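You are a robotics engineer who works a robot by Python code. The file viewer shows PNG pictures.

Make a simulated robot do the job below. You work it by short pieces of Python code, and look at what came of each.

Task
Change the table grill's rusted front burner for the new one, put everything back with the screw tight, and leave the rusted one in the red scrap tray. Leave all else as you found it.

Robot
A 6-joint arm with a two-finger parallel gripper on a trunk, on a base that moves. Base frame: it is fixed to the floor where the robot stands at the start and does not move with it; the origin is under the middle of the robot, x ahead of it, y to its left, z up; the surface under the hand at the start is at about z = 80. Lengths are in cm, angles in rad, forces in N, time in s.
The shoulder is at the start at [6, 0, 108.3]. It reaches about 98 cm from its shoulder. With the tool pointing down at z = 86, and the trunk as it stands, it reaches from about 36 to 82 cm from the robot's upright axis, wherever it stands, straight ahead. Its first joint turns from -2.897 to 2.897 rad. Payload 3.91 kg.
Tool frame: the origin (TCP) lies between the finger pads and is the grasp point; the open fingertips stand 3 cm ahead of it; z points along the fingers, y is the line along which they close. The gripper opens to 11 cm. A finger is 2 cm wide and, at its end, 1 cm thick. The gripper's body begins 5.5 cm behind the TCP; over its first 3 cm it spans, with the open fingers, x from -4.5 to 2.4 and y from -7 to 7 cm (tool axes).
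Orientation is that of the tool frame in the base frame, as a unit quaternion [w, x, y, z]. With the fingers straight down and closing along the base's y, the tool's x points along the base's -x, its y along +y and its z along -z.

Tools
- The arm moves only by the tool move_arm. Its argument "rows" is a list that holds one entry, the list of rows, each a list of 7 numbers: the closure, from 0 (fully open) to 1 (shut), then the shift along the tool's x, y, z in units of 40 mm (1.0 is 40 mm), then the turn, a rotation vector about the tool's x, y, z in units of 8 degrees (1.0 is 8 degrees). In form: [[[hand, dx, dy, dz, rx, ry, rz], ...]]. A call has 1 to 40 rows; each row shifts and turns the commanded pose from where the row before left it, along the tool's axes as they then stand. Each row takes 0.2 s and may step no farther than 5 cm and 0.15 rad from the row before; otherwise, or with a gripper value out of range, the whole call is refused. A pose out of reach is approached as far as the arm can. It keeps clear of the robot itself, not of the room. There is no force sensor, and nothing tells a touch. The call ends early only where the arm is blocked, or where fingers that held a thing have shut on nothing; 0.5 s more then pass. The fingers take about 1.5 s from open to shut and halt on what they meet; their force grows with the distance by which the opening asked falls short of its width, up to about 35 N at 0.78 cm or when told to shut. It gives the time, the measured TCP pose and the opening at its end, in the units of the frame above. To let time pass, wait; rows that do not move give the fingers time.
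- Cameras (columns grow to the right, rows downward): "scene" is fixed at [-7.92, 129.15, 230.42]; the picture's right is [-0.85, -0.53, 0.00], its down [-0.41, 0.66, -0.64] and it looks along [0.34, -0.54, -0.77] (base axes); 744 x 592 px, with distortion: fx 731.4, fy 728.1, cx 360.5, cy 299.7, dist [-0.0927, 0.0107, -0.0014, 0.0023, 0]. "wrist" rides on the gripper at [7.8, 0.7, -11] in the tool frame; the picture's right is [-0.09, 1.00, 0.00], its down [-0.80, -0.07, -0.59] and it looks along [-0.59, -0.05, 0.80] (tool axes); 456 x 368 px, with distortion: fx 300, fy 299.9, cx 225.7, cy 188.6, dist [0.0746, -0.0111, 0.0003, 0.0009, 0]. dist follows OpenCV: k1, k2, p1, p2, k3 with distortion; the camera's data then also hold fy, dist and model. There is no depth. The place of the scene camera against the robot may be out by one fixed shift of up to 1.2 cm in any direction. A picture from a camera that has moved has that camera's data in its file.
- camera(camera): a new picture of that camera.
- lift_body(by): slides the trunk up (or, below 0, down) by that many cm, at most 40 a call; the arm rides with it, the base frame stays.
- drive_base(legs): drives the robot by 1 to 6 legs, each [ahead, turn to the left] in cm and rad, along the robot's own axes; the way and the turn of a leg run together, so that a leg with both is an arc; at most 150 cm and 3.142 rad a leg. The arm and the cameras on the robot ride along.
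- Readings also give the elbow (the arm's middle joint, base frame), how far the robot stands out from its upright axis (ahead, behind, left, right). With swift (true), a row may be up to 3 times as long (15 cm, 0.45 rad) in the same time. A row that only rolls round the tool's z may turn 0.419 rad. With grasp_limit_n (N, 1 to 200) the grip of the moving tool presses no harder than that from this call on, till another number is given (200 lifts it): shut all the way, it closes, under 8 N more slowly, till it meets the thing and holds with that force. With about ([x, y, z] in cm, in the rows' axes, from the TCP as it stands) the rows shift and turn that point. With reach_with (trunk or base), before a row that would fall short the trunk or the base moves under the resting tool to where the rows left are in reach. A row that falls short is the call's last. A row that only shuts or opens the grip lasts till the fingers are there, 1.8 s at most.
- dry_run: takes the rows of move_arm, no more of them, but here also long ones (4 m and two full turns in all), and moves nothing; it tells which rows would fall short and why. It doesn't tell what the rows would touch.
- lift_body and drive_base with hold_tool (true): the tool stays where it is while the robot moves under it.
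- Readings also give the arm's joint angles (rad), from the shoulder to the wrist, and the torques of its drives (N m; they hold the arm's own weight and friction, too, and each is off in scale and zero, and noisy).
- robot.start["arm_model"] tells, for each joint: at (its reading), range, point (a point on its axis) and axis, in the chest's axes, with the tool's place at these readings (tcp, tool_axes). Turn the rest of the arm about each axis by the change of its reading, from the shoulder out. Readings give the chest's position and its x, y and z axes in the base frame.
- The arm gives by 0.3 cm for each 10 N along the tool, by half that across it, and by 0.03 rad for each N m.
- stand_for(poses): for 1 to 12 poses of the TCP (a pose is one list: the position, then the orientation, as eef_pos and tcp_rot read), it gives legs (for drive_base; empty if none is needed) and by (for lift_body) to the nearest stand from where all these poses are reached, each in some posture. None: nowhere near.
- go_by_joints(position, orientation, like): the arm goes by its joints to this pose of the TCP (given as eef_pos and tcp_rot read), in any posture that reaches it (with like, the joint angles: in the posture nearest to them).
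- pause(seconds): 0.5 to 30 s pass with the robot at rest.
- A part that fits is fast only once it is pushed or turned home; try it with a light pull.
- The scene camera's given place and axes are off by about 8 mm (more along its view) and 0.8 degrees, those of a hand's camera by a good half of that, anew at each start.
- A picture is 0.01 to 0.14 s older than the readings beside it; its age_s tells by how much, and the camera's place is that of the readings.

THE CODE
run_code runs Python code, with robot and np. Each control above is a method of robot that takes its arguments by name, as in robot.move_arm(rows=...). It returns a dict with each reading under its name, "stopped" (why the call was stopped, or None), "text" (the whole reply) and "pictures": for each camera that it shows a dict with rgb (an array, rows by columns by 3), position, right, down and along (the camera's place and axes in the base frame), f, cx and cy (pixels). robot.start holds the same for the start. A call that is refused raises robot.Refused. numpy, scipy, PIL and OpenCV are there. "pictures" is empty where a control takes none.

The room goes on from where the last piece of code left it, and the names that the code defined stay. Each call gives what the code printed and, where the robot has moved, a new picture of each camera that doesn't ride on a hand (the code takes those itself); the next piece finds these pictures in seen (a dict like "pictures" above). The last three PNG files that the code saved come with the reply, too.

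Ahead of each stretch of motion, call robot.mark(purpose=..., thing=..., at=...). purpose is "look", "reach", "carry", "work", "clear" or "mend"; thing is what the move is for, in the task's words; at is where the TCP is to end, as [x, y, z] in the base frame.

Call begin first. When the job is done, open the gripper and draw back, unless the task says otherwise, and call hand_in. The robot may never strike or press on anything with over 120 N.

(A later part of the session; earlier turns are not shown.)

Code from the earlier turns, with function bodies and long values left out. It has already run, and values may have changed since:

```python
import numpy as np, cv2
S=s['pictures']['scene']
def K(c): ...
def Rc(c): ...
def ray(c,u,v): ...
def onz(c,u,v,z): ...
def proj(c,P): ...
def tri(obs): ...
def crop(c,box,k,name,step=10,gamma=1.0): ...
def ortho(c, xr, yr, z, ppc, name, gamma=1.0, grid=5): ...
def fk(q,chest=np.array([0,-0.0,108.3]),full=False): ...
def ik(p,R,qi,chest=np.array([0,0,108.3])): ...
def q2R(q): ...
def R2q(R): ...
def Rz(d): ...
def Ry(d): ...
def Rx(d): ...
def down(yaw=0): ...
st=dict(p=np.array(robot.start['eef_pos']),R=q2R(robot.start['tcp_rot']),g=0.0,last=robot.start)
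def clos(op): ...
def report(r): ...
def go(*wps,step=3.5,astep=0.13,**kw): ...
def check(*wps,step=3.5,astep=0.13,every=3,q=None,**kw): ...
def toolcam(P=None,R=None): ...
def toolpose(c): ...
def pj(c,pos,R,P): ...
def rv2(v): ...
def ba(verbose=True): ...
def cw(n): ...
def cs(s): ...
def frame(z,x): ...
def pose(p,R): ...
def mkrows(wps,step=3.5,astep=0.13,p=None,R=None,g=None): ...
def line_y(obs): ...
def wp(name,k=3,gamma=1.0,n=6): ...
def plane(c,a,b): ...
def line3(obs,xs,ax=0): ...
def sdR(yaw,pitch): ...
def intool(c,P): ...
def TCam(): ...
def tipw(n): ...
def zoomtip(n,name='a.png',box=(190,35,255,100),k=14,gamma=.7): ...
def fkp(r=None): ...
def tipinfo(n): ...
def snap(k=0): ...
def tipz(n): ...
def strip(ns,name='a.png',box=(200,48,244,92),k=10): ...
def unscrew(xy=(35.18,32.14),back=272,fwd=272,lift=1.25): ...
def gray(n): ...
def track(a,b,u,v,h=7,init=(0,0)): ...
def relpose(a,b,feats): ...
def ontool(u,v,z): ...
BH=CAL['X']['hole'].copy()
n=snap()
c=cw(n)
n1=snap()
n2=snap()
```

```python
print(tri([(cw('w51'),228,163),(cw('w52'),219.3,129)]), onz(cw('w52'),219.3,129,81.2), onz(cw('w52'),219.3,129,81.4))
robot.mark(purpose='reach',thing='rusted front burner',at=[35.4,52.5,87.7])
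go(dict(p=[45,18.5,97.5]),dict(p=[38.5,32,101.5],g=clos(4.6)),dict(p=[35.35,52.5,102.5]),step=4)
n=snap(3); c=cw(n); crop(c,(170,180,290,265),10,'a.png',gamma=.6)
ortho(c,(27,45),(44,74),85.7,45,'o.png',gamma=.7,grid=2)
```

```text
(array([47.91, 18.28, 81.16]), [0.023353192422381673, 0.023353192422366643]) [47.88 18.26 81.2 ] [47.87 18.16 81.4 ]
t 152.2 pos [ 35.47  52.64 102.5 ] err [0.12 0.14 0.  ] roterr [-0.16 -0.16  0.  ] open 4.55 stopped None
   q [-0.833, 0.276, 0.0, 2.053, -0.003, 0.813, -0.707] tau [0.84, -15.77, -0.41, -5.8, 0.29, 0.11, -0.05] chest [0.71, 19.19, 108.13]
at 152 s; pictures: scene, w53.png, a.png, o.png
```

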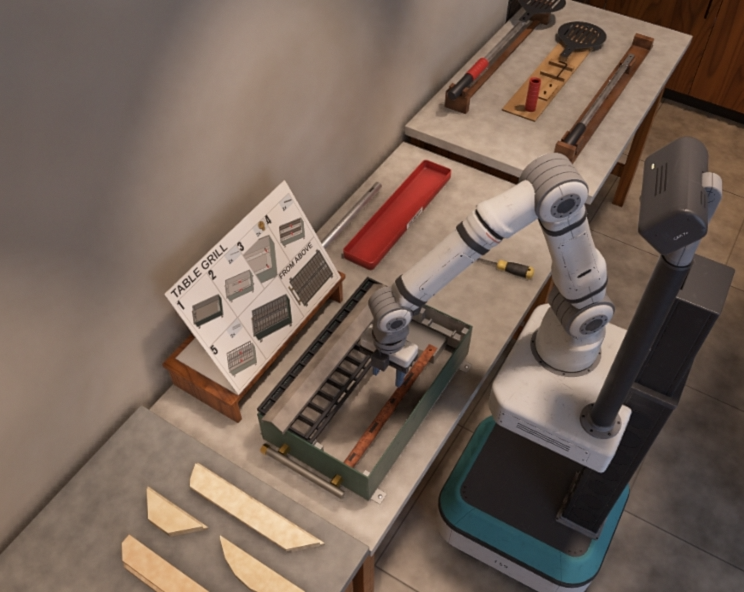

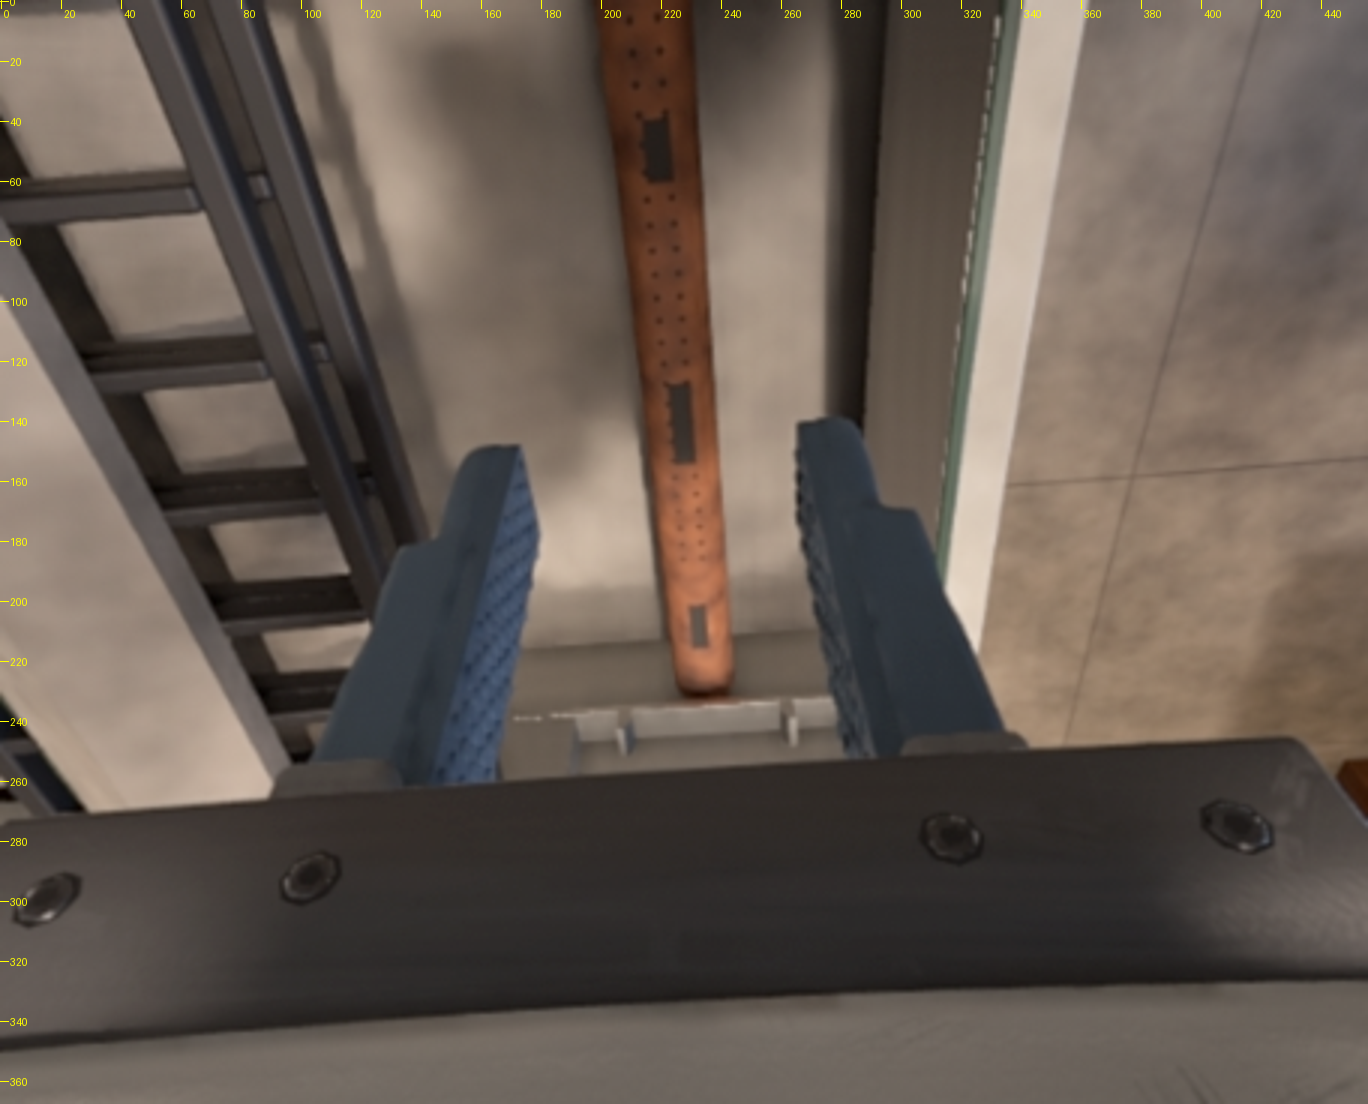

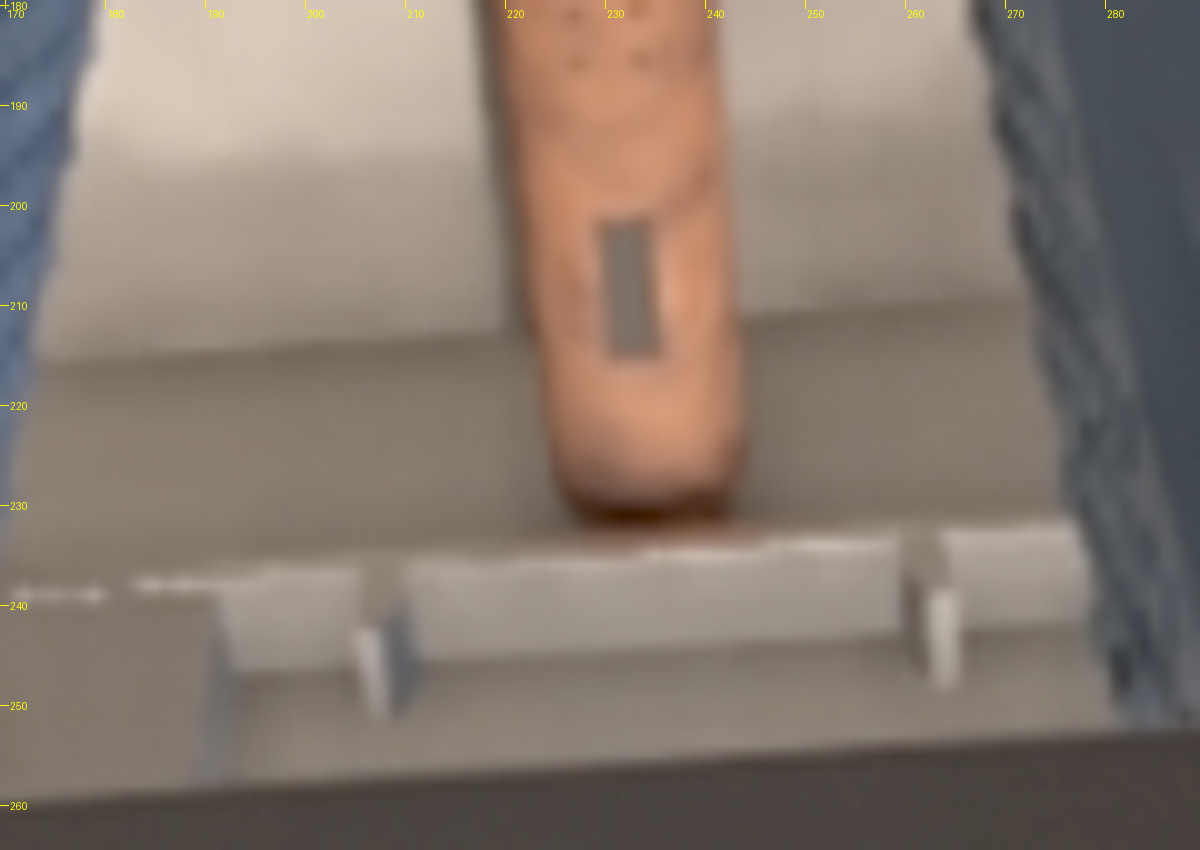

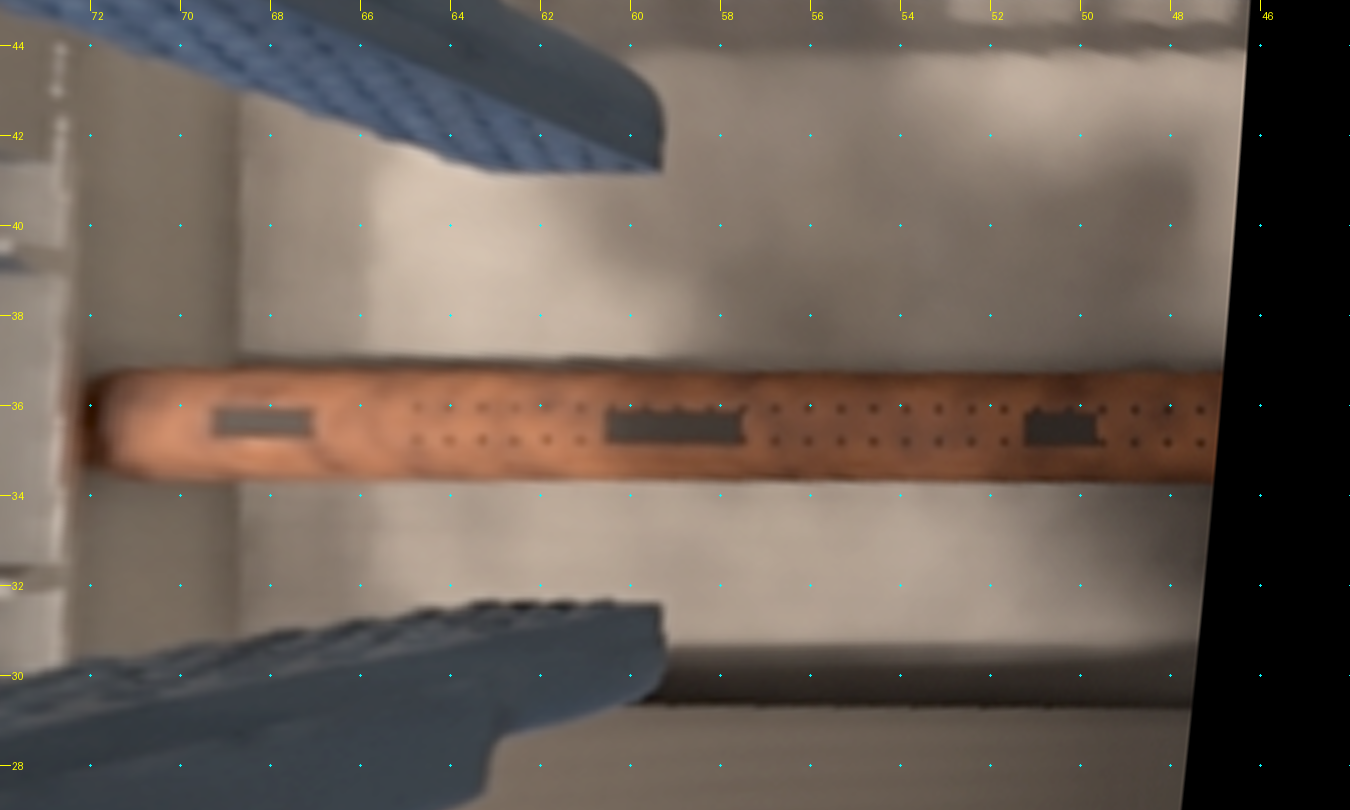

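```python
go(dict(p=[35.35,51.9,92],step=3),dict(p=[35.35,51.9,88.05],g=clos(3.8),step=1.3,eout=True),dict(n=1),grasp_limit_n=200)
nb0=snap(3); print(cw(nb0)['ep'],fkp()[0])
ortho(cw(nb0),(30,41),(43,59),85.7,60,'o.png',gamma=.7,grid=1)
```

```text
t 154.5 pos [35.22 52.14 87.89] err [-0.13  0.24 -0.16] roterr [-0.08 -0.08  0.  ] open 3.77 stopped None
   q [-0.826, 0.555, 0.0, 2.145, -0.003, 0.442, -0.714] tau [1.3, -17.68, -0.43, -3.29, 0.13, -0.01, -0.02] chest [0.72, 19.2, 108.13]
[35.29 52.15 87.99] [35.31 52.15 87.81]
at 155 s; pictures: scene, w54.png, o.png
```

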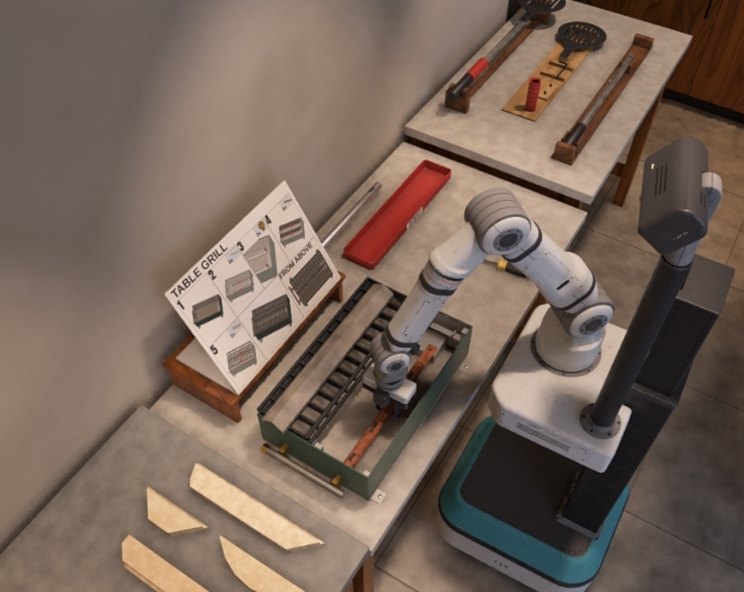

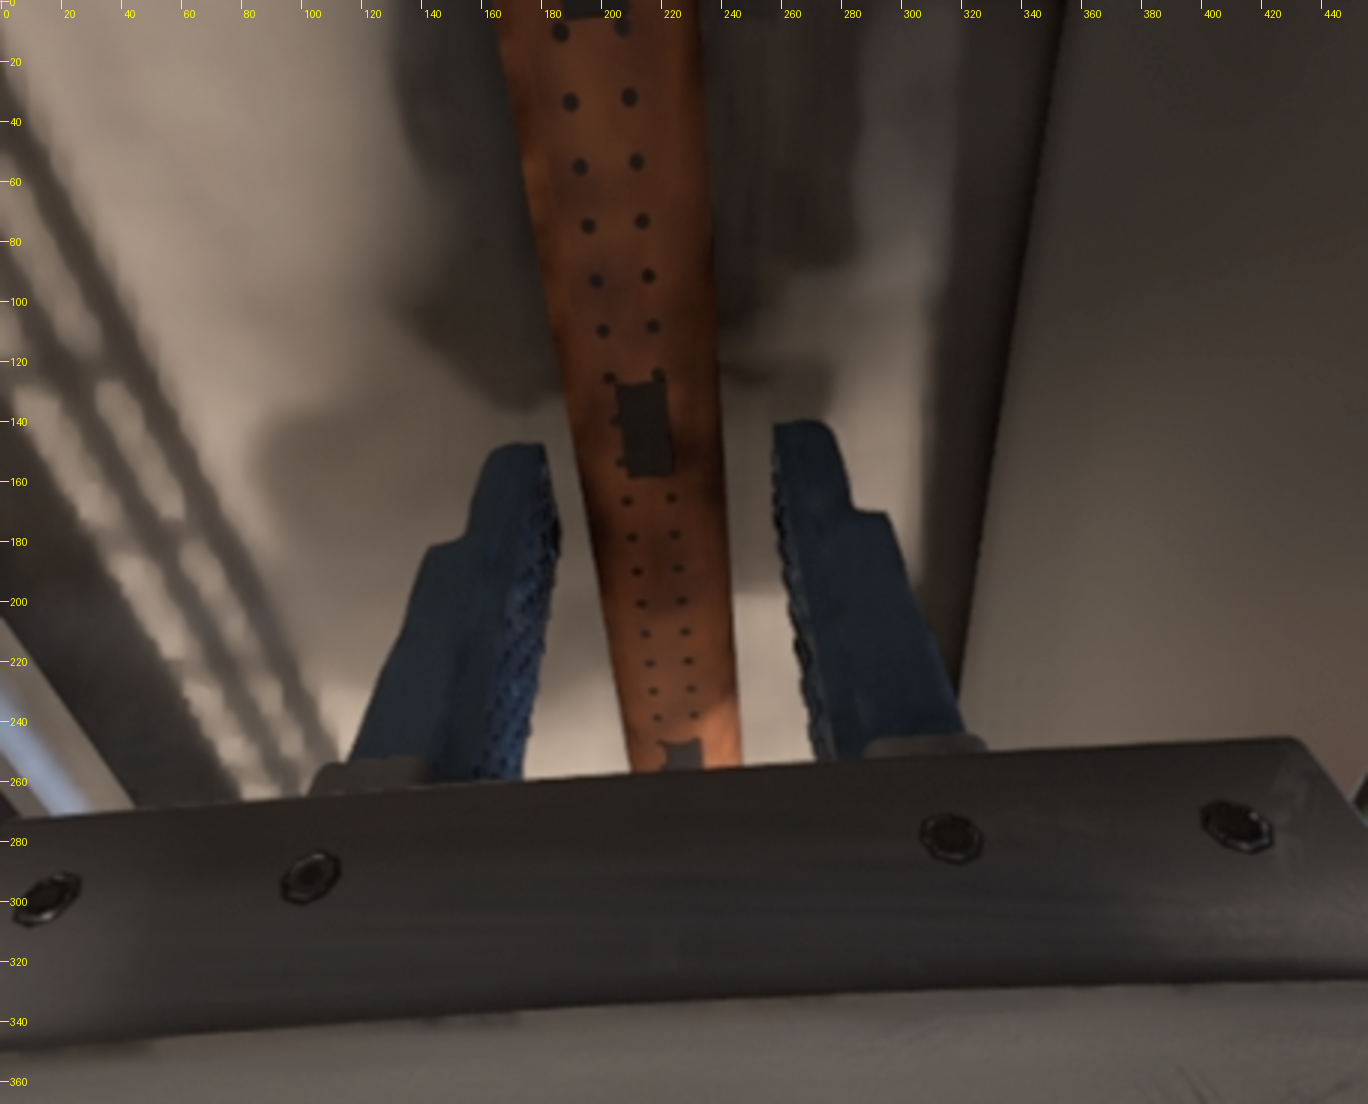

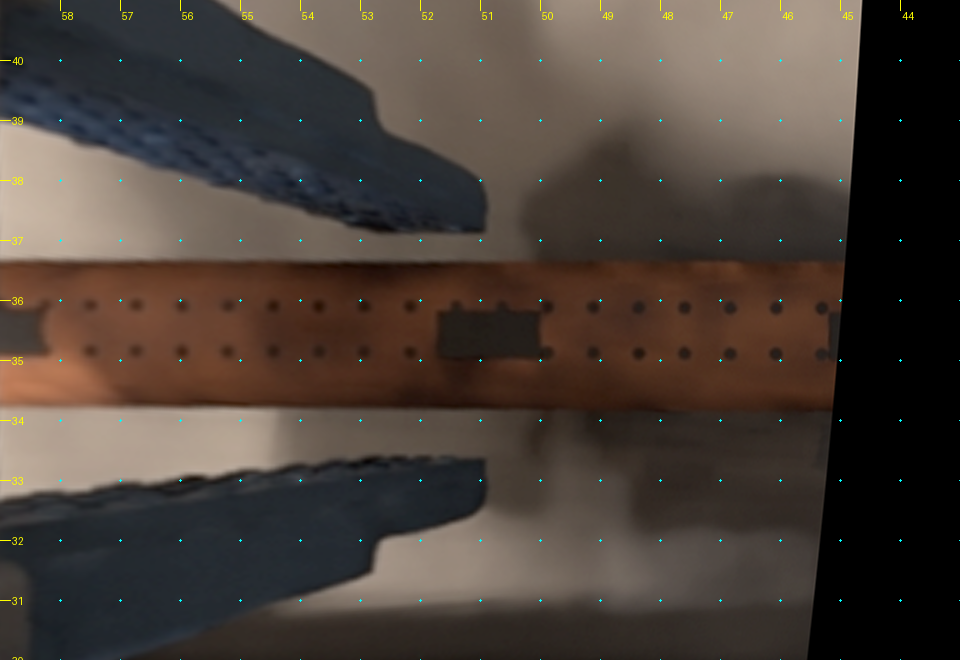

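```python
go(dict(p=[35.45,51.85,88.05],g=clos(3.2),ein=False,eout=False),dict(g=1.0))
OLD_POSE=(st['p'].copy(),st['R'].copy(),st['last'])
nb1=snap(); print(cw(nb1)['ep'],fkp()[0])
robot.mark(purpose='work',thing='rusted front burner',at=[35.4,49.25,88.1])
go(dict(p=[35.4,49.3,88.08]),step=.6)
nb2=snap(); print(cw(nb2)['ep'],fkp()[0])
s=robot.camera(camera='scene')['pictures']['scene']; crop(s,(330,300,480,490),6,'g.png',gamma=.65)
strip([nb1,nb2],box=(150,0,290,270),k=4)
```

```text
t 155.2 pos [35.39 52.13 87.72] err [-0.06  0.28 -0.33] roterr [-0.08 -0.08  0.  ] open 2.47 stopped None
   q [-0.822, 0.557, 0.0, 2.143, -0.003, 0.443, -0.717] tau [0.45, -18.14, -0.43, -3.54, 0.15, 0.06, 0.03] chest [0.72, 19.2, 108.12]
[35.47 52.08 87.88] [35.47 52.06 87.75]
t 157.7 pos [35.32 49.49 88.17] err [-0.08  0.19  0.09] roterr [-0.08 -0.08  0.  ] open 2.44 stopped None
   q [-0.784, 0.524, 0.0, 2.204, -0.005, 0.415, -0.756] tau [0.7, -18.1, -0.58, -3.79, 0.16, 0.13, -0.03] chest [0.72, 19.2, 108.13]
[35.37 49.54 88.22] [35.35 49.51 88.02]
at 158 s; pictures: scene, g.png, a.png
```

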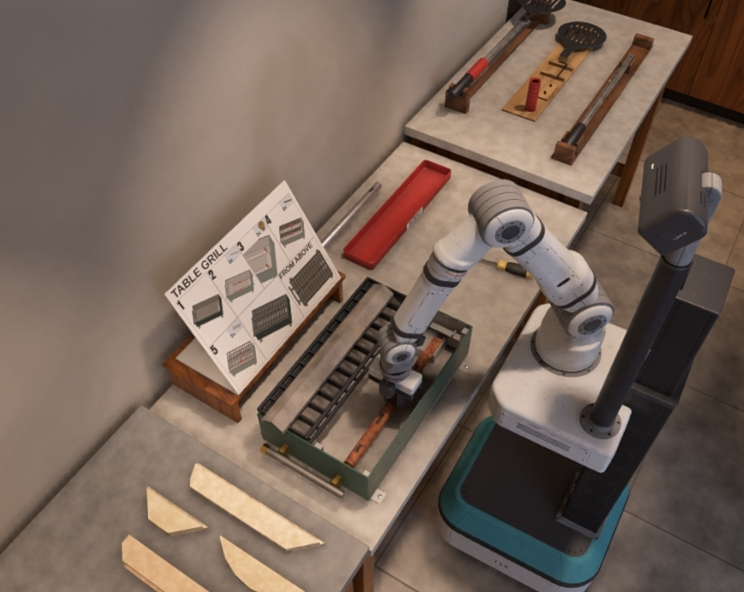

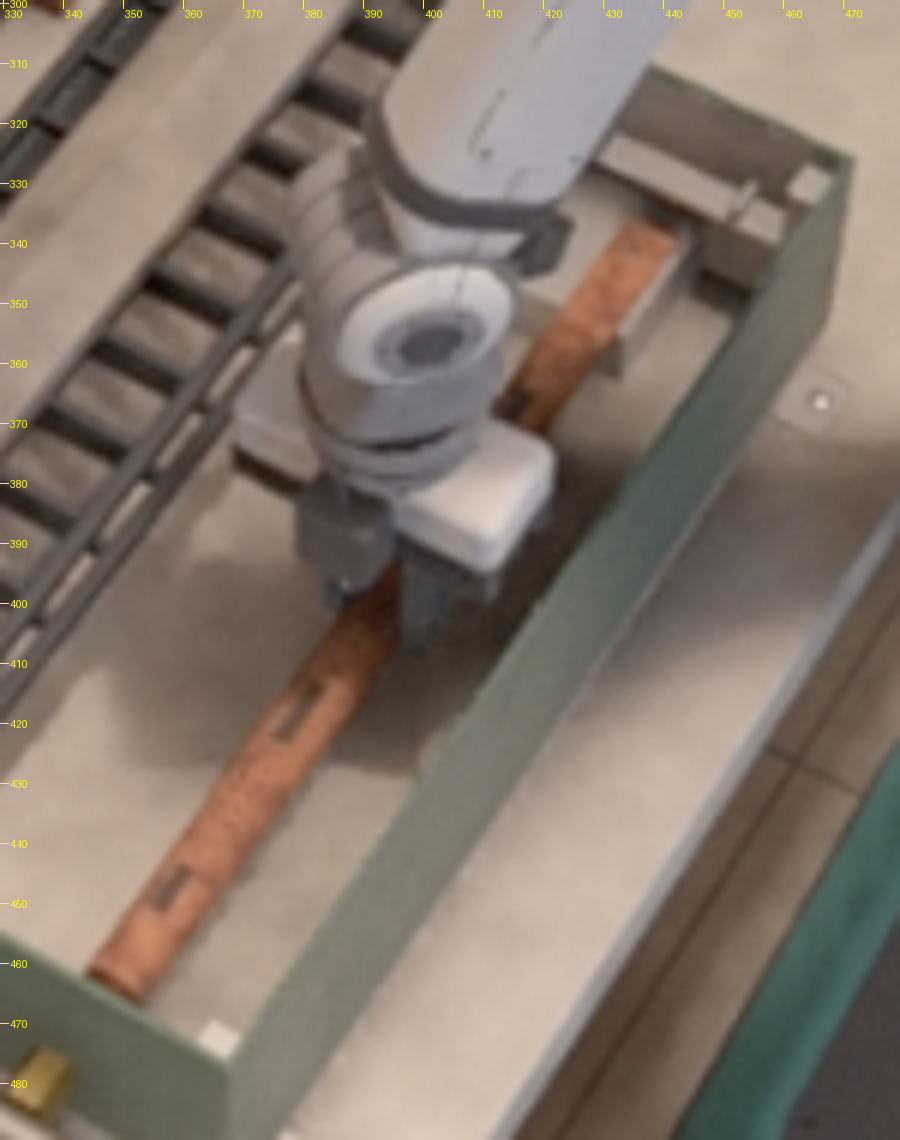

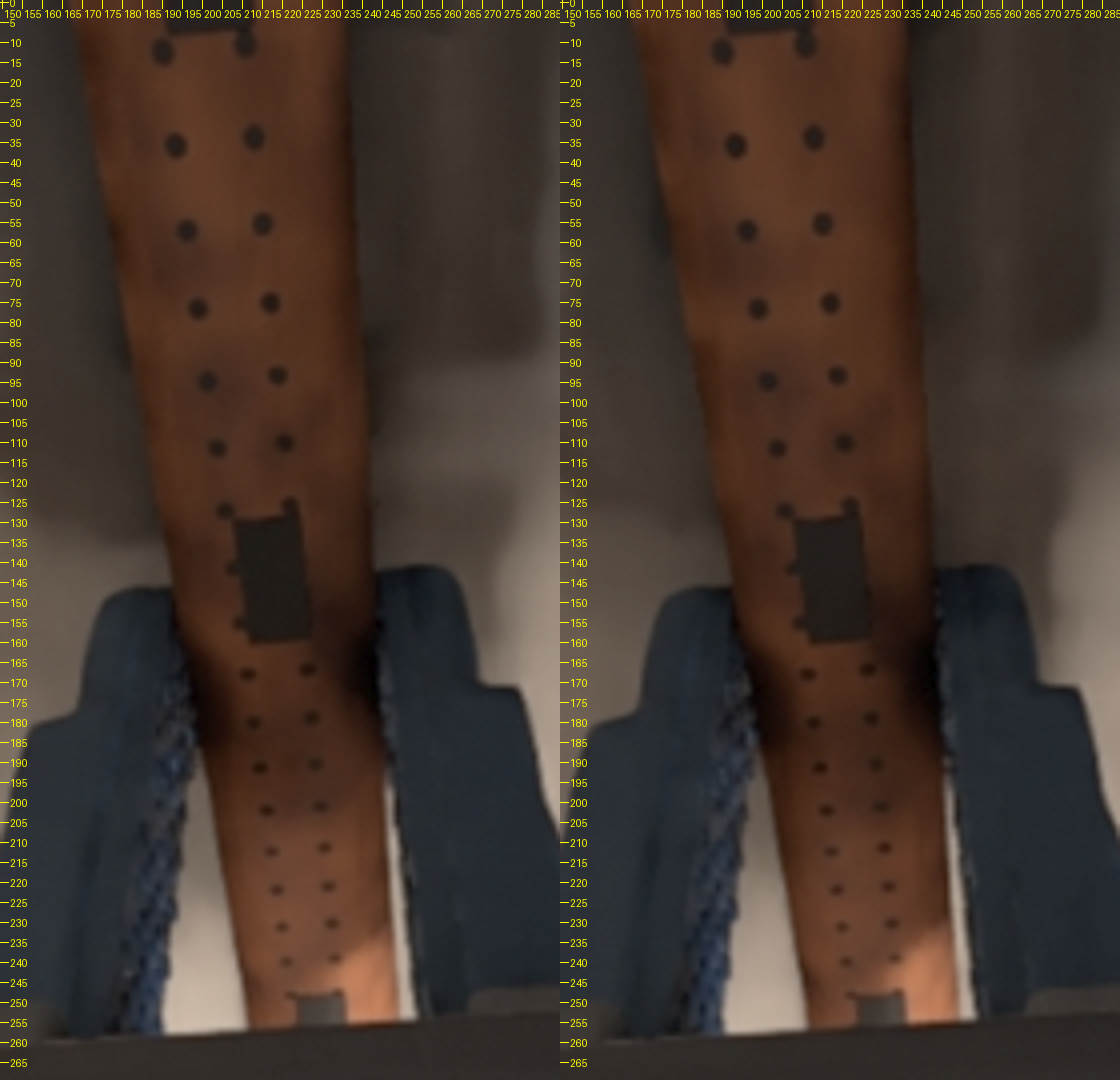

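```python
robot.mark(purpose='carry',thing='rusted front burner',at=[68.3,-8.5,83.8])
go(dict(p=[35.4,49.35,89.6]),step=.6)
nb3=snap(); sh=[track(nb2,nb3,u,v,5)-[u,v] for u,v in ((193,35),(216,221))]; print(sh)
assert np.abs(sh).max()<.7
go(dict(p=[35.4,49.9,91.5],step=1.2),dict(p=[35.4,50.2,99],step=3))
nb4=snap(3); print([track(nb2,nb4,u,v,5)-[u,v] for u,v in ((193,35),(216,221))])
c=cw('w20'); print([onz(c,u,v,83.3) for u,v in ((115,28),(134,10))],[onz(c,u,v,80) for u,v in ((124,51),(447,32))])
c=cw('w0'); print([onz(c,u,v,83.3) for u,v in ((38,176),(200,164),(200,213),(367,150))])
Sc=cs(S); print([onz(Sc,u,v,83.3) for u,v in ((343,249),(370,262),(425,159.5))])
```

```text
t 159.0 pos [35.38 49.39 89.56] err [-0.02  0.04 -0.04] roterr [-0.08 -0.08  0.  ] open 2.44 stopped None
   q [-0.782, 0.487, 0.0, 2.204, -0.005, 0.45, -0.757] tau [0.48, -18.09, -0.39, -4.42, 0.21, 0.16, 0.02] chest [0.73, 19.2, 108.12]
[array([-0.08,  0.01]), array([-0.  ,  0.01])]
t 161.3 pos [35.32 50.42 98.92] err [-0.08  0.22 -0.08] roterr [-0.08 -0.08  0.  ] open 2.44 stopped None
   q [-0.798, 0.302, 0.0, 2.142, -0.003, 0.698, -0.744] tau [1.05, -15.34, -0.5, -5.47, 0.14, 0.05, -0.01] chest [0.72, 19.2, 108.12]
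[array([-0.14, -0.03]), array([-0.06,  0.04])]
[array([64.75, 13.66, 83.3 ]), array([73.55, 13.52, 83.3 ])] [array([64.69, 13.4 , 80.  ]), array([ 64.54, -33.3 ,  80.  ])]
[array([ 64.23, -32.99,  83.3 ]), array([64.23, -9.46, 83.3 ]), array([ 73.58, -10.76,  83.3 ]), array([64.14, 13.89, 83.3 ])]
[array([73.23, 13.18, 83.3 ]), array([64.27, 13.4 , 83.3 ]), array([ 72.84, -32.64,  83.3 ])]
at 161 s; pictures: scene, w58.png
```

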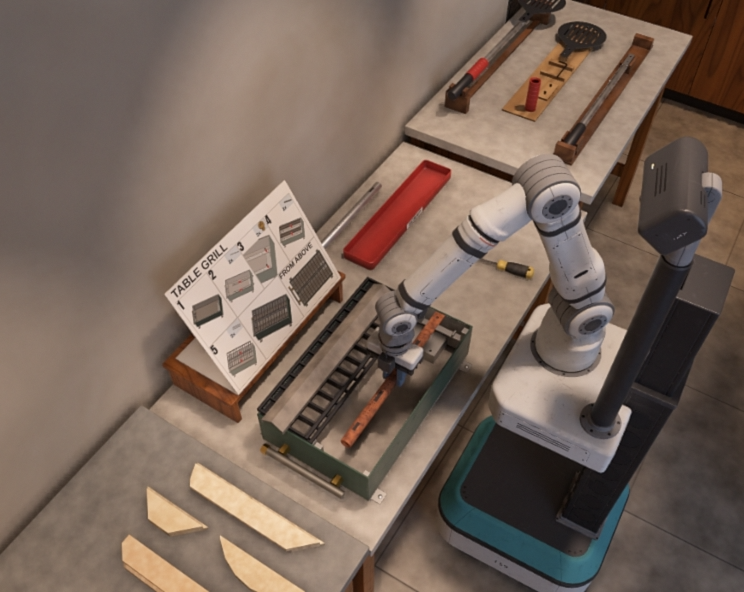

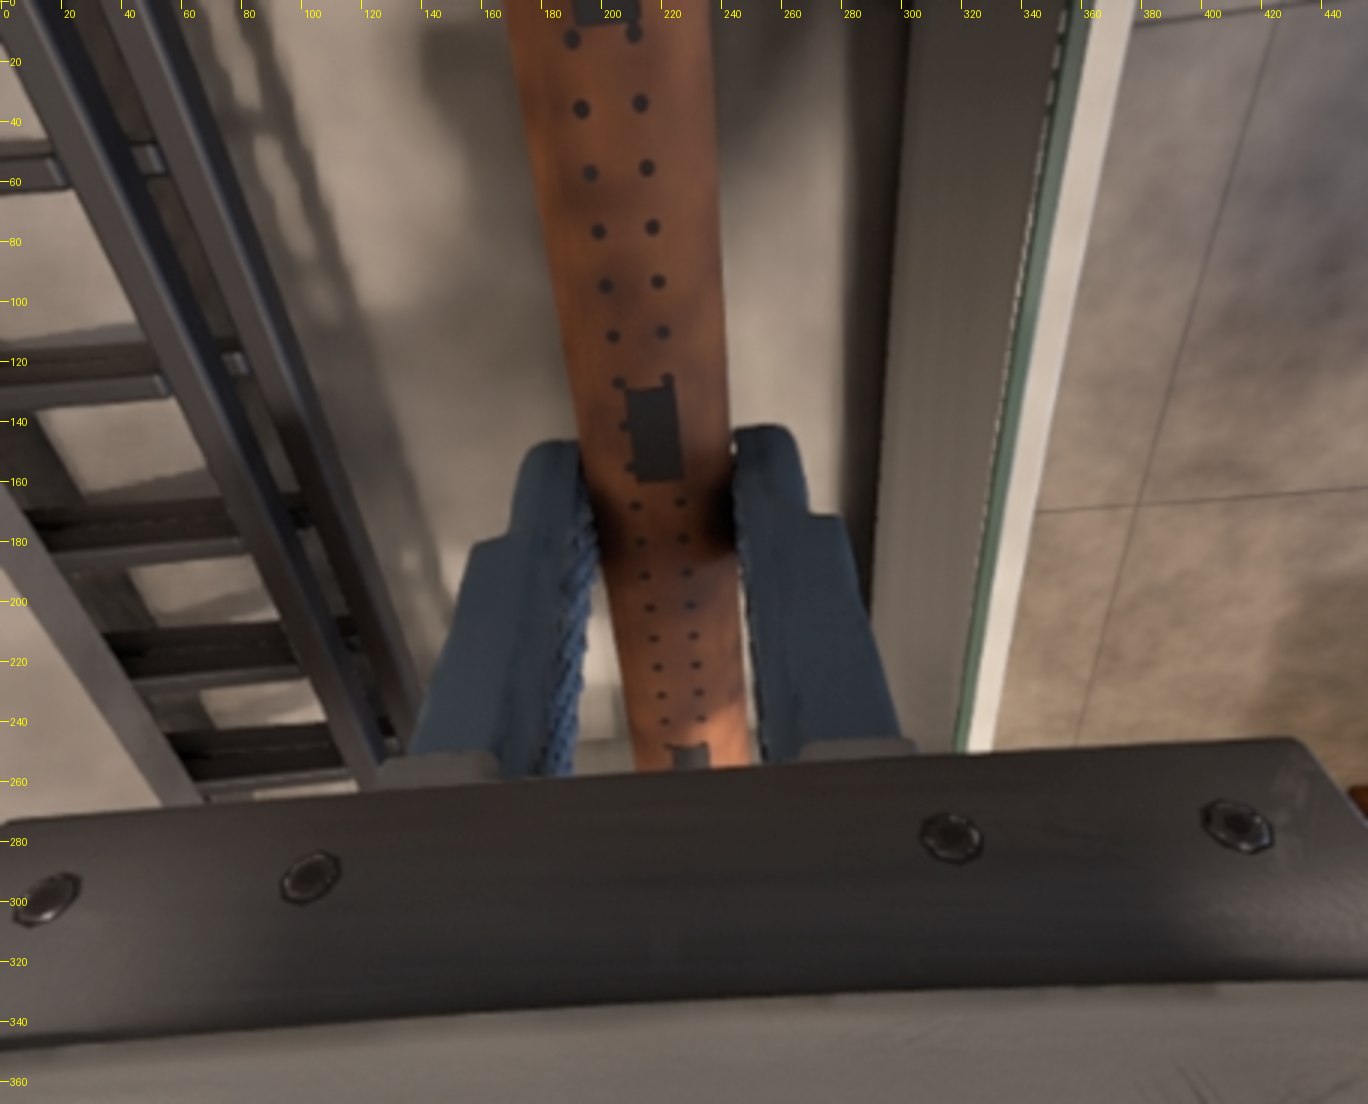

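```python
wps=[dict(p=[41,22,101]),dict(p=[52,2,100]),dict(p=[66,-7.5,93]),dict(p=[68.7,-8.4,89.5],step=2.5),dict(p=[68.7,-8.4,87.5],step=1.5)]
d=robot.dry_run(rows=[mkrows(wps+[dict(p=[68.7,-8.4,83.6])])[0]])['text']; assert d=='every row is in reach',d
go(*wps,step=4)
s=robot.camera(camera='scene')['pictures']['scene']; crop(s,(310,140,480,290),7,'g.png',gamma=.8)
n=snap(3)
```

```text
t 166.9 pos [69.09 -8.03 87.37] err [ 0.39  0.37 -0.13] roterr [-0.08 -0.08  0.  ] open 2.44 stopped None
   q [0.443, 1.007, 0.0, 1.183, -0.002, 0.949, -1.986] tau [0.84, -29.43, -0.54, -6.99, 0.15, 0.06, 0.0] chest [0.75, 19.18, 108.12]
at 167 s; pictures: scene, g.png, w59.png
```

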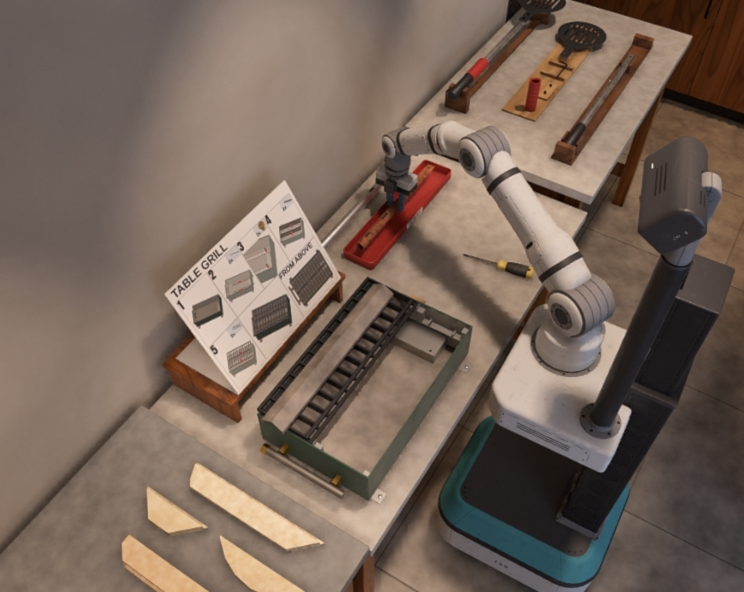

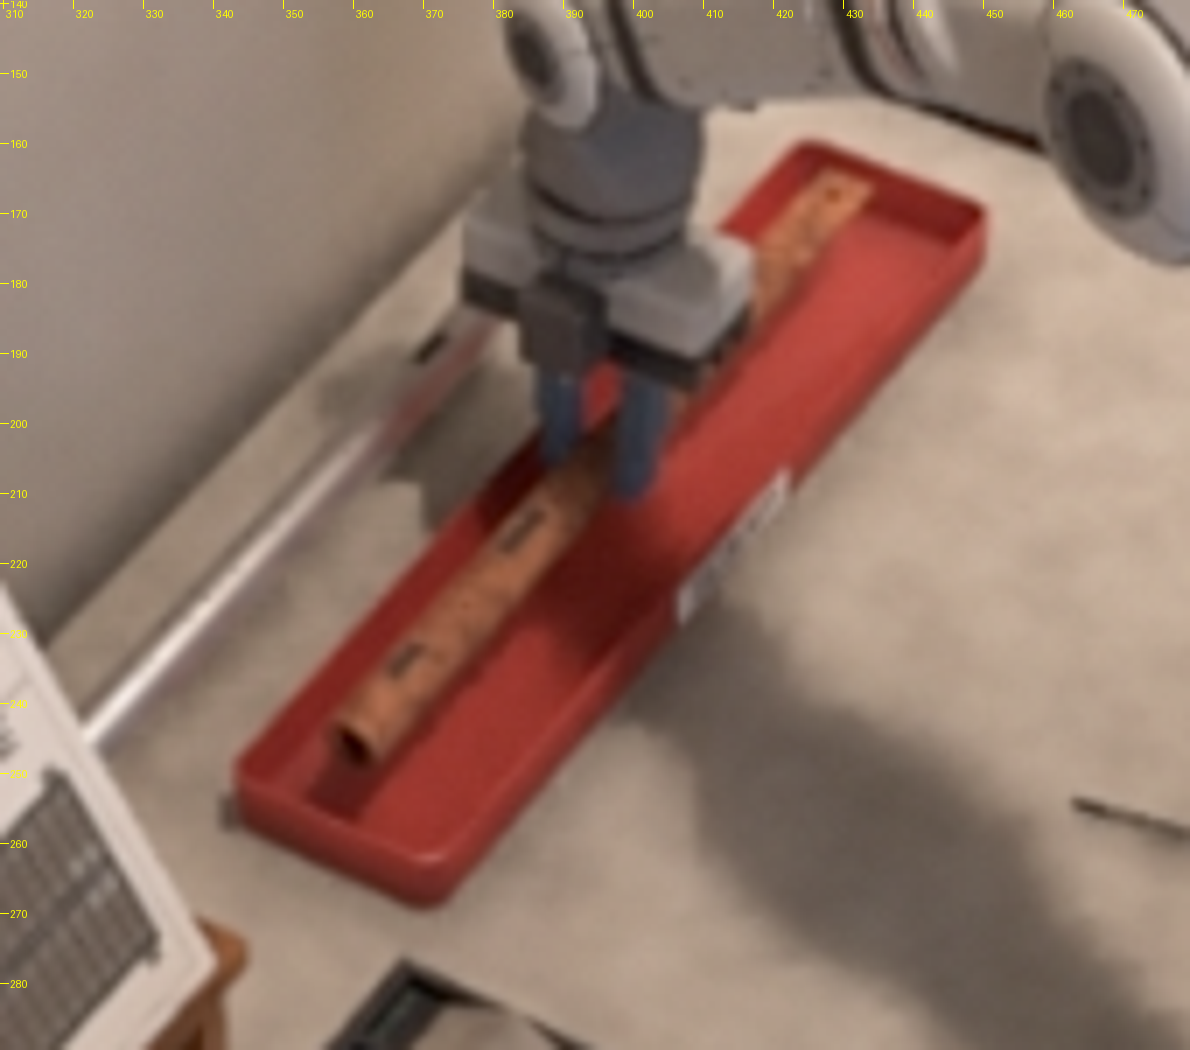

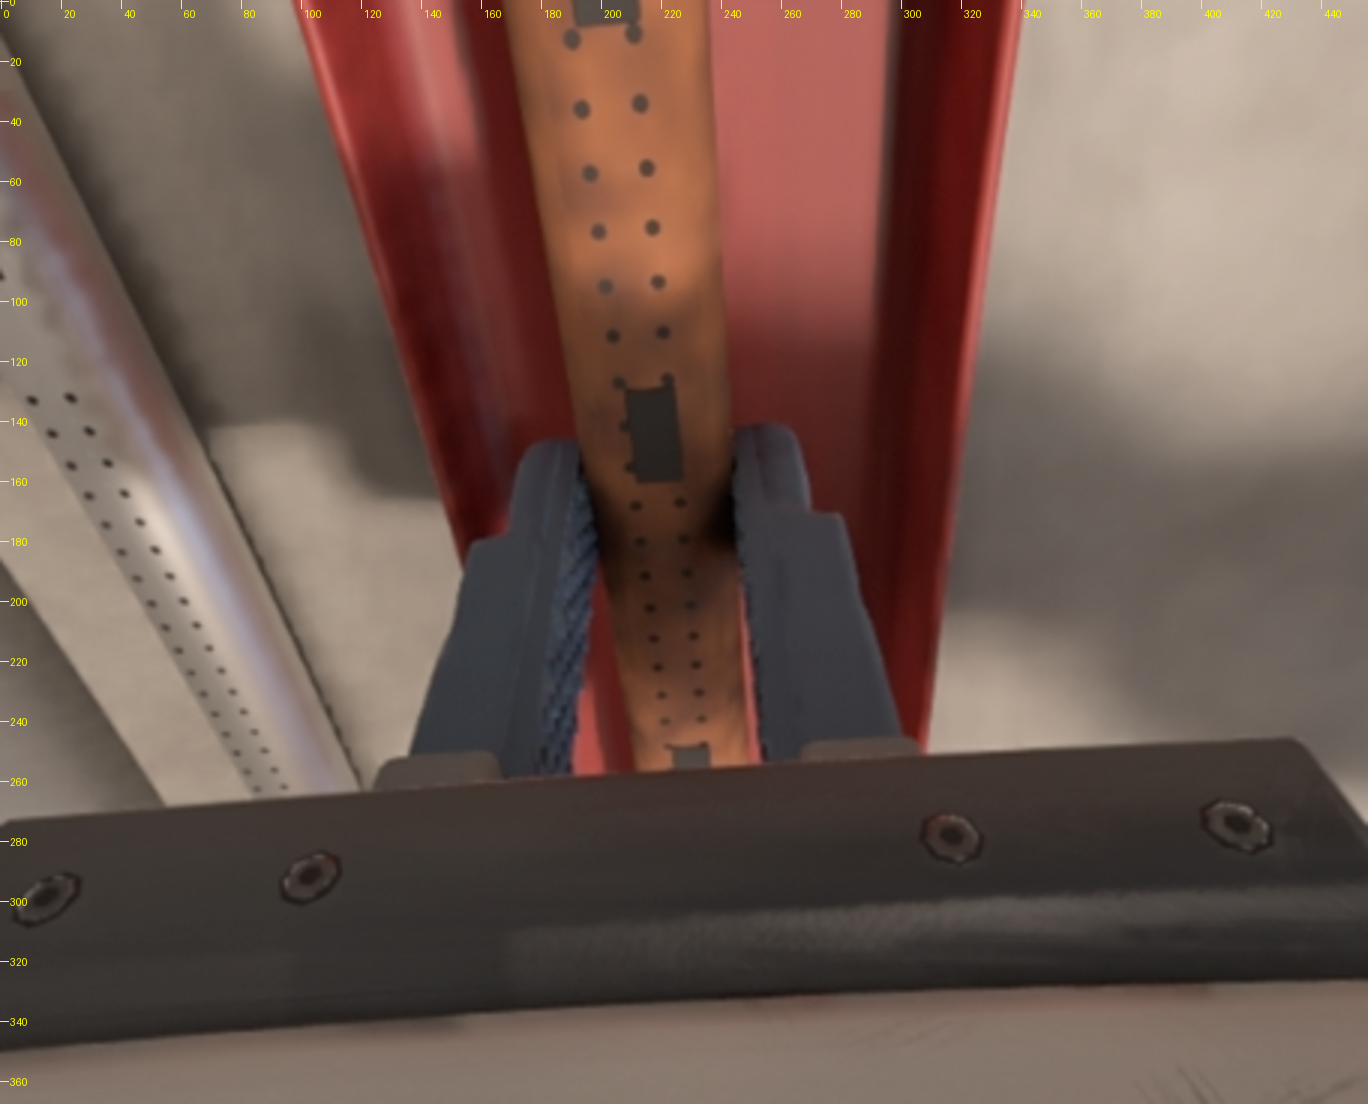

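```python
print(onz(Sc,360,245.5,85.25),onz(Sc,431,164.5,85.3))
go(dict(p=[68.65,-8.5,84.6],step=1.5),dict(p=[68.65,-8.5,83.65],step=.5))
robot.mark(purpose='clear',thing='rusted front burner',at=[68.7,-8.4,92])
go(dict(g=clos(4.4)),dict(p=[68.7,-8.4,92],ein=True),step=3)
n=snap(3); ortho(cw(n),(60,90),(-16,16),82.3,40,'o.png',gamma=.9,grid=2)
```

```text
[68.92 11.13 85.25] [ 69.03 -29.33  85.3 ]
t 168.1 pos [68.89 -8.27 84.02] err [0.24 0.23 0.37] roterr [-0.08 -0.24  0.  ] open 2.44 stopped None
   q [0.445, 1.061, 0.0, 1.18, 0.0, 0.897, -1.988] tau [2.35, -23.8, -0.63, -4.08, -0.2, -0.12, -0.01] chest [0.69, 19.22, 108.14]
t 170.2 pos [68.75 -8.2  92.02] err [0.05 0.2  0.02] roterr [-0.08 -0.24  0.  ] open 4.44 stopped None
   q [0.445, 0.939, 0.0, 1.192, 0.0, 1.007, -1.988] tau [1.51, -26.96, -0.54, -6.85, 0.11, 0.09, 0.0] chest [0.73, 19.2, 108.12]
at 170 s; pictures: scene, w60.png, o.png
```

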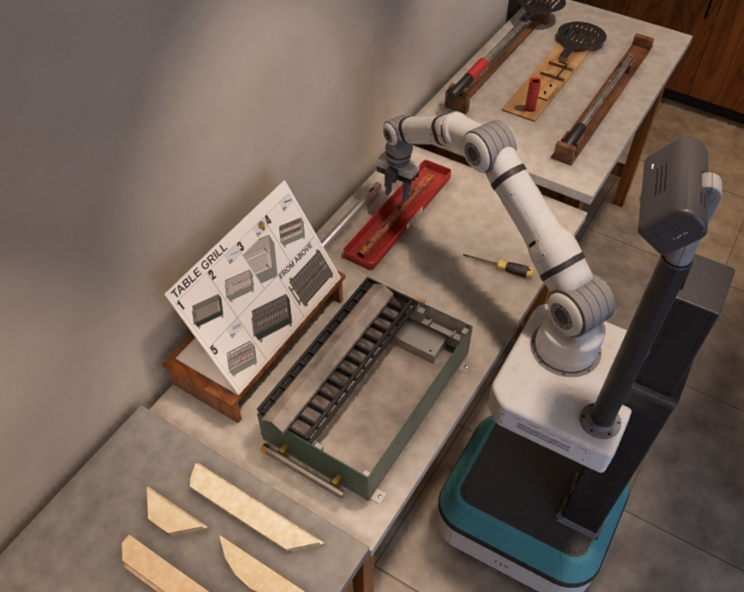

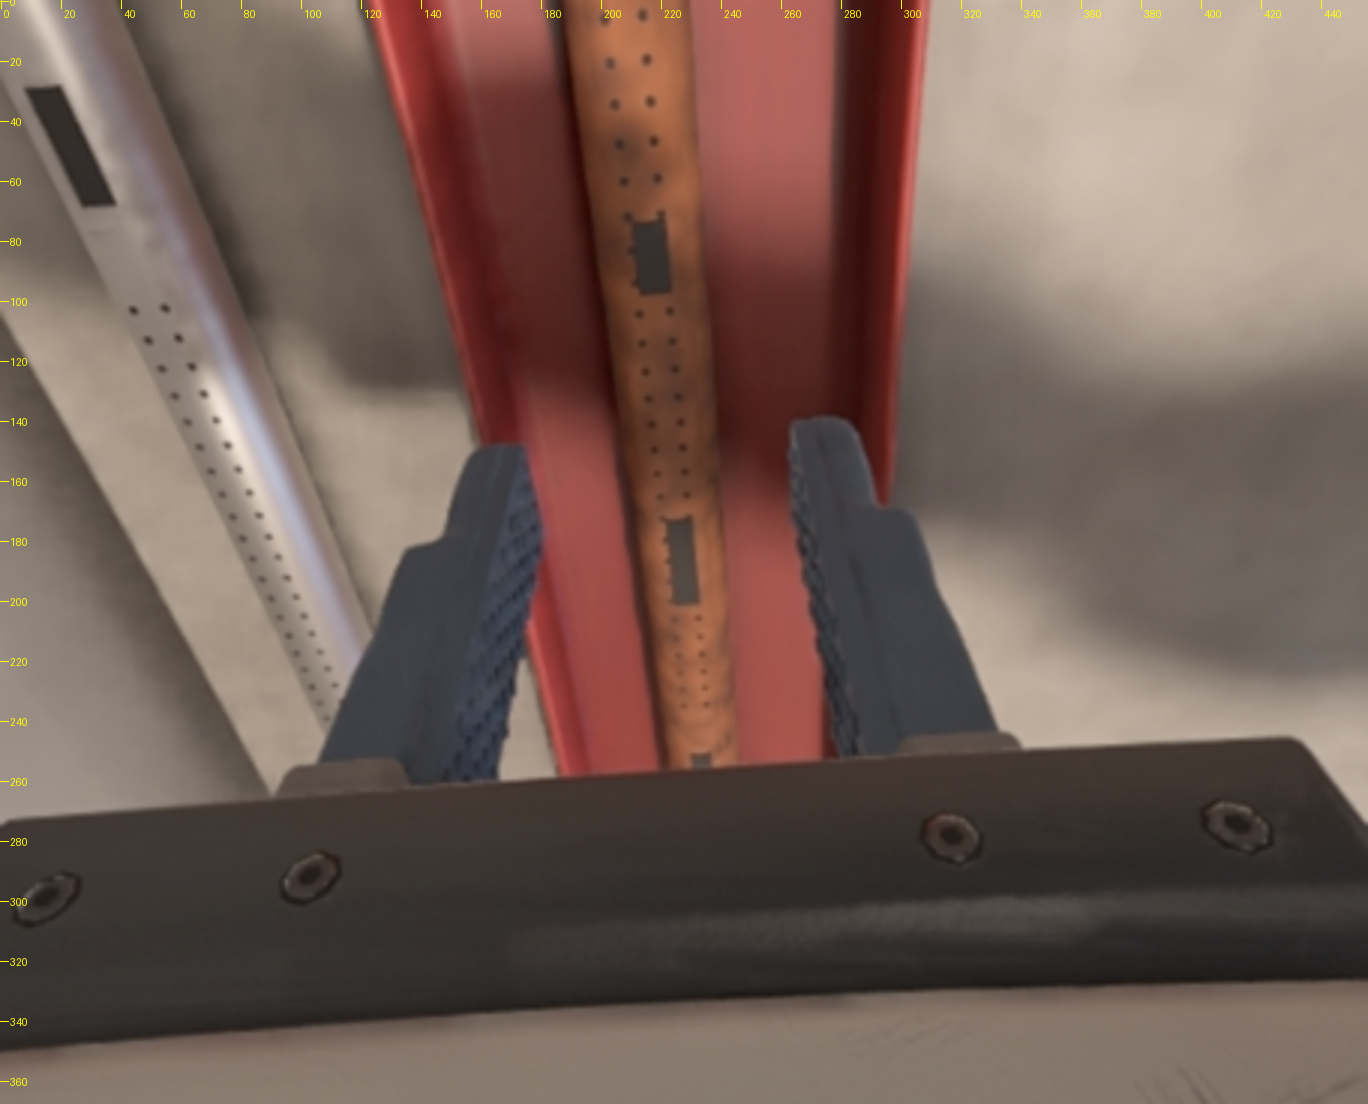

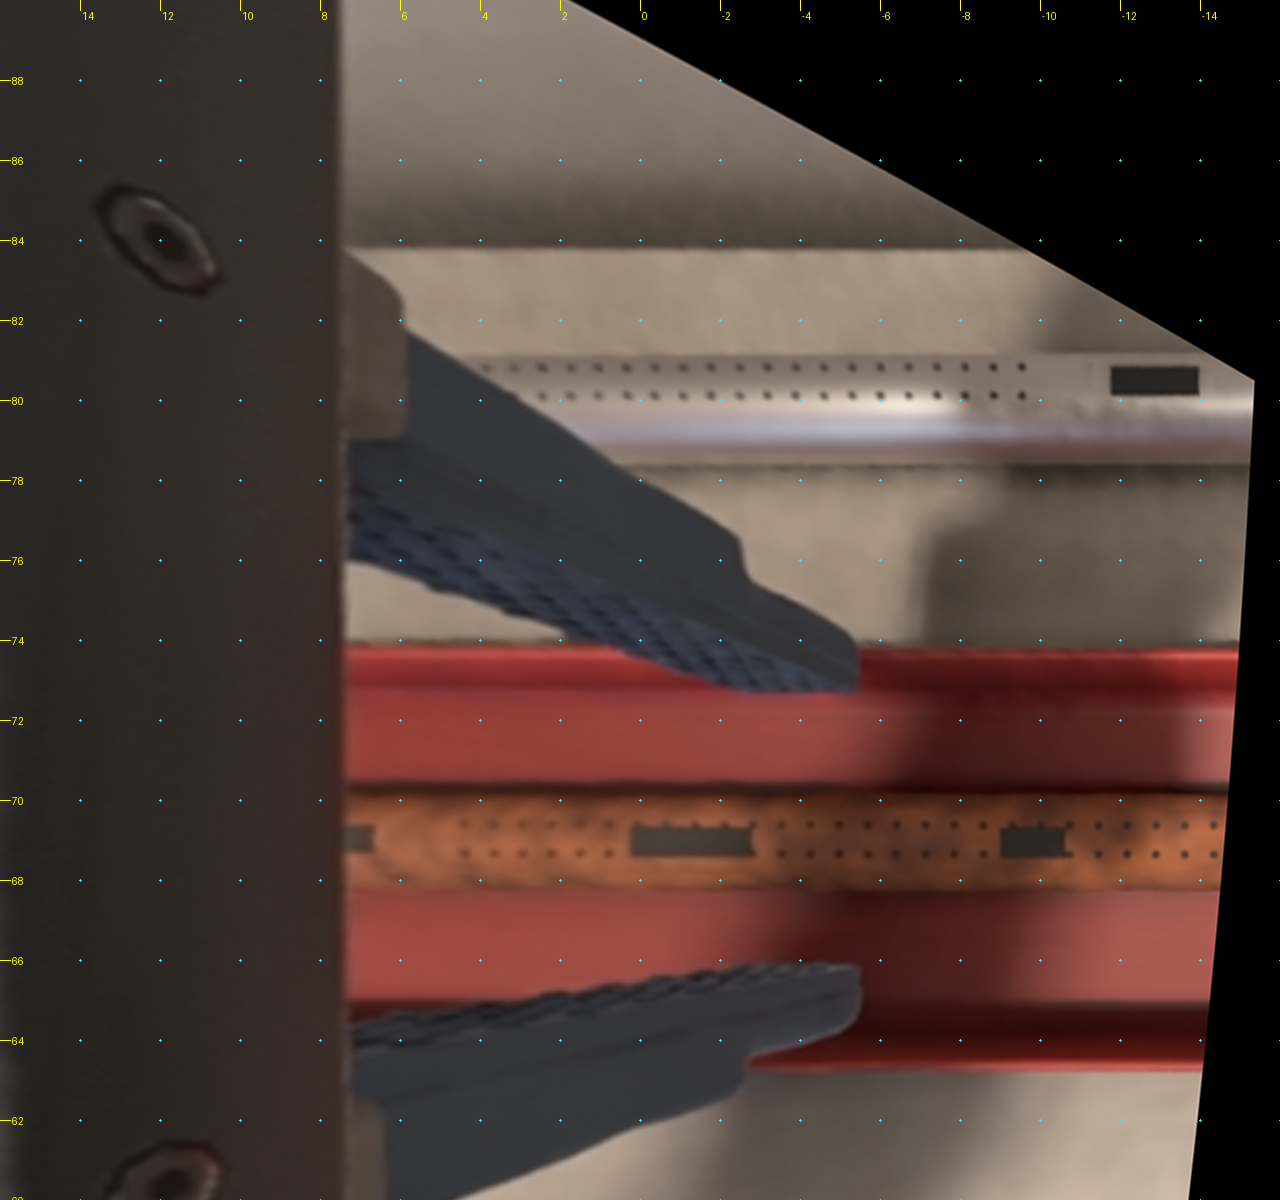

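```python
robot.mark(purpose='reach',thing='new burner',at=[80.45,2.2,83.5])
wps=[dict(p=[74,-1,93],spin=-140,astep=.3),dict(p=[77.3,2.2,90.5],spin=-40,astep=.25)]
check(*wps,dict(p=[80.45,2.2,87]),dict(p=[80.45,2.2,83.5]),every=4)
d=robot.dry_run(rows=[mkrows(wps+[dict(p=[80.45,2.2,87]),dict(p=[80.45,2.2,83.5])])[0]])['text']; print(d)
go(*wps,swift=True)
n=snap(3); ortho(cw(n),(66,92),(-16,12),82.3,40,'o.png',gamma=.9,grid=2)
s=robot.camera(camera='scene')['pictures']['scene']; crop(s,(250,90,450,290),6,'g.png',gamma=.8)
def ony(c,u,v,y): d=ray(c,u,v); return c['position']+d*(y-c['position'][1])/d[1]
print(onz(Sc,238,395,89.5),ony(Sc,164,293.5,69.5),ony(Sc,284.3,179.5,26.5),onz(Sc,162.5,364,89))
```

```text
0 [68.9  -8.11 92.04] [ 0.41  0.94  0.    1.19 -0.    1.02 -1.89] 
4 [71.07 -5.09 92.45] [ 0.36  0.96  0.    1.14 -0.    1.05 -0.84] 
8 [73.41 -1.82 92.89] [ 0.31  0.98  0.    1.07 -0.    1.09  0.3 ] 
12 [77.3  2.2 90.5] [ 0.24  1.1   0.    0.9  -0.    1.14  1.33] 
16 [80.45  2.2  84.04] [ 0.23  1.33  0.    0.61 -0.    1.21  1.34] 
17 [80.45  2.2  83.5 ] [ 0.23  1.34  0.    0.6  -0.    1.2   1.34] 
every row is in reach
t 173.6 pos [77.37  2.55 90.46] err [ 0.07  0.35 -0.04] roterr [0.08 0.08 0.16] open 4.44 stopped None
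   q [0.262, 1.11, 0.0, 0.883, 0.0, 1.152, 1.335] tau [0.58, -29.61, -0.4, -6.97, 0.28, -0.05, -0.03] chest [0.73, 19.19, 108.13]
[64.87 69.01 89.5 ] [ 79.01  69.5  116.99] [ 80.13  26.5  115.34] [85.73 71.68 89.  ]
at 174 s; pictures: scene, w61.png, o.png, g.png
```

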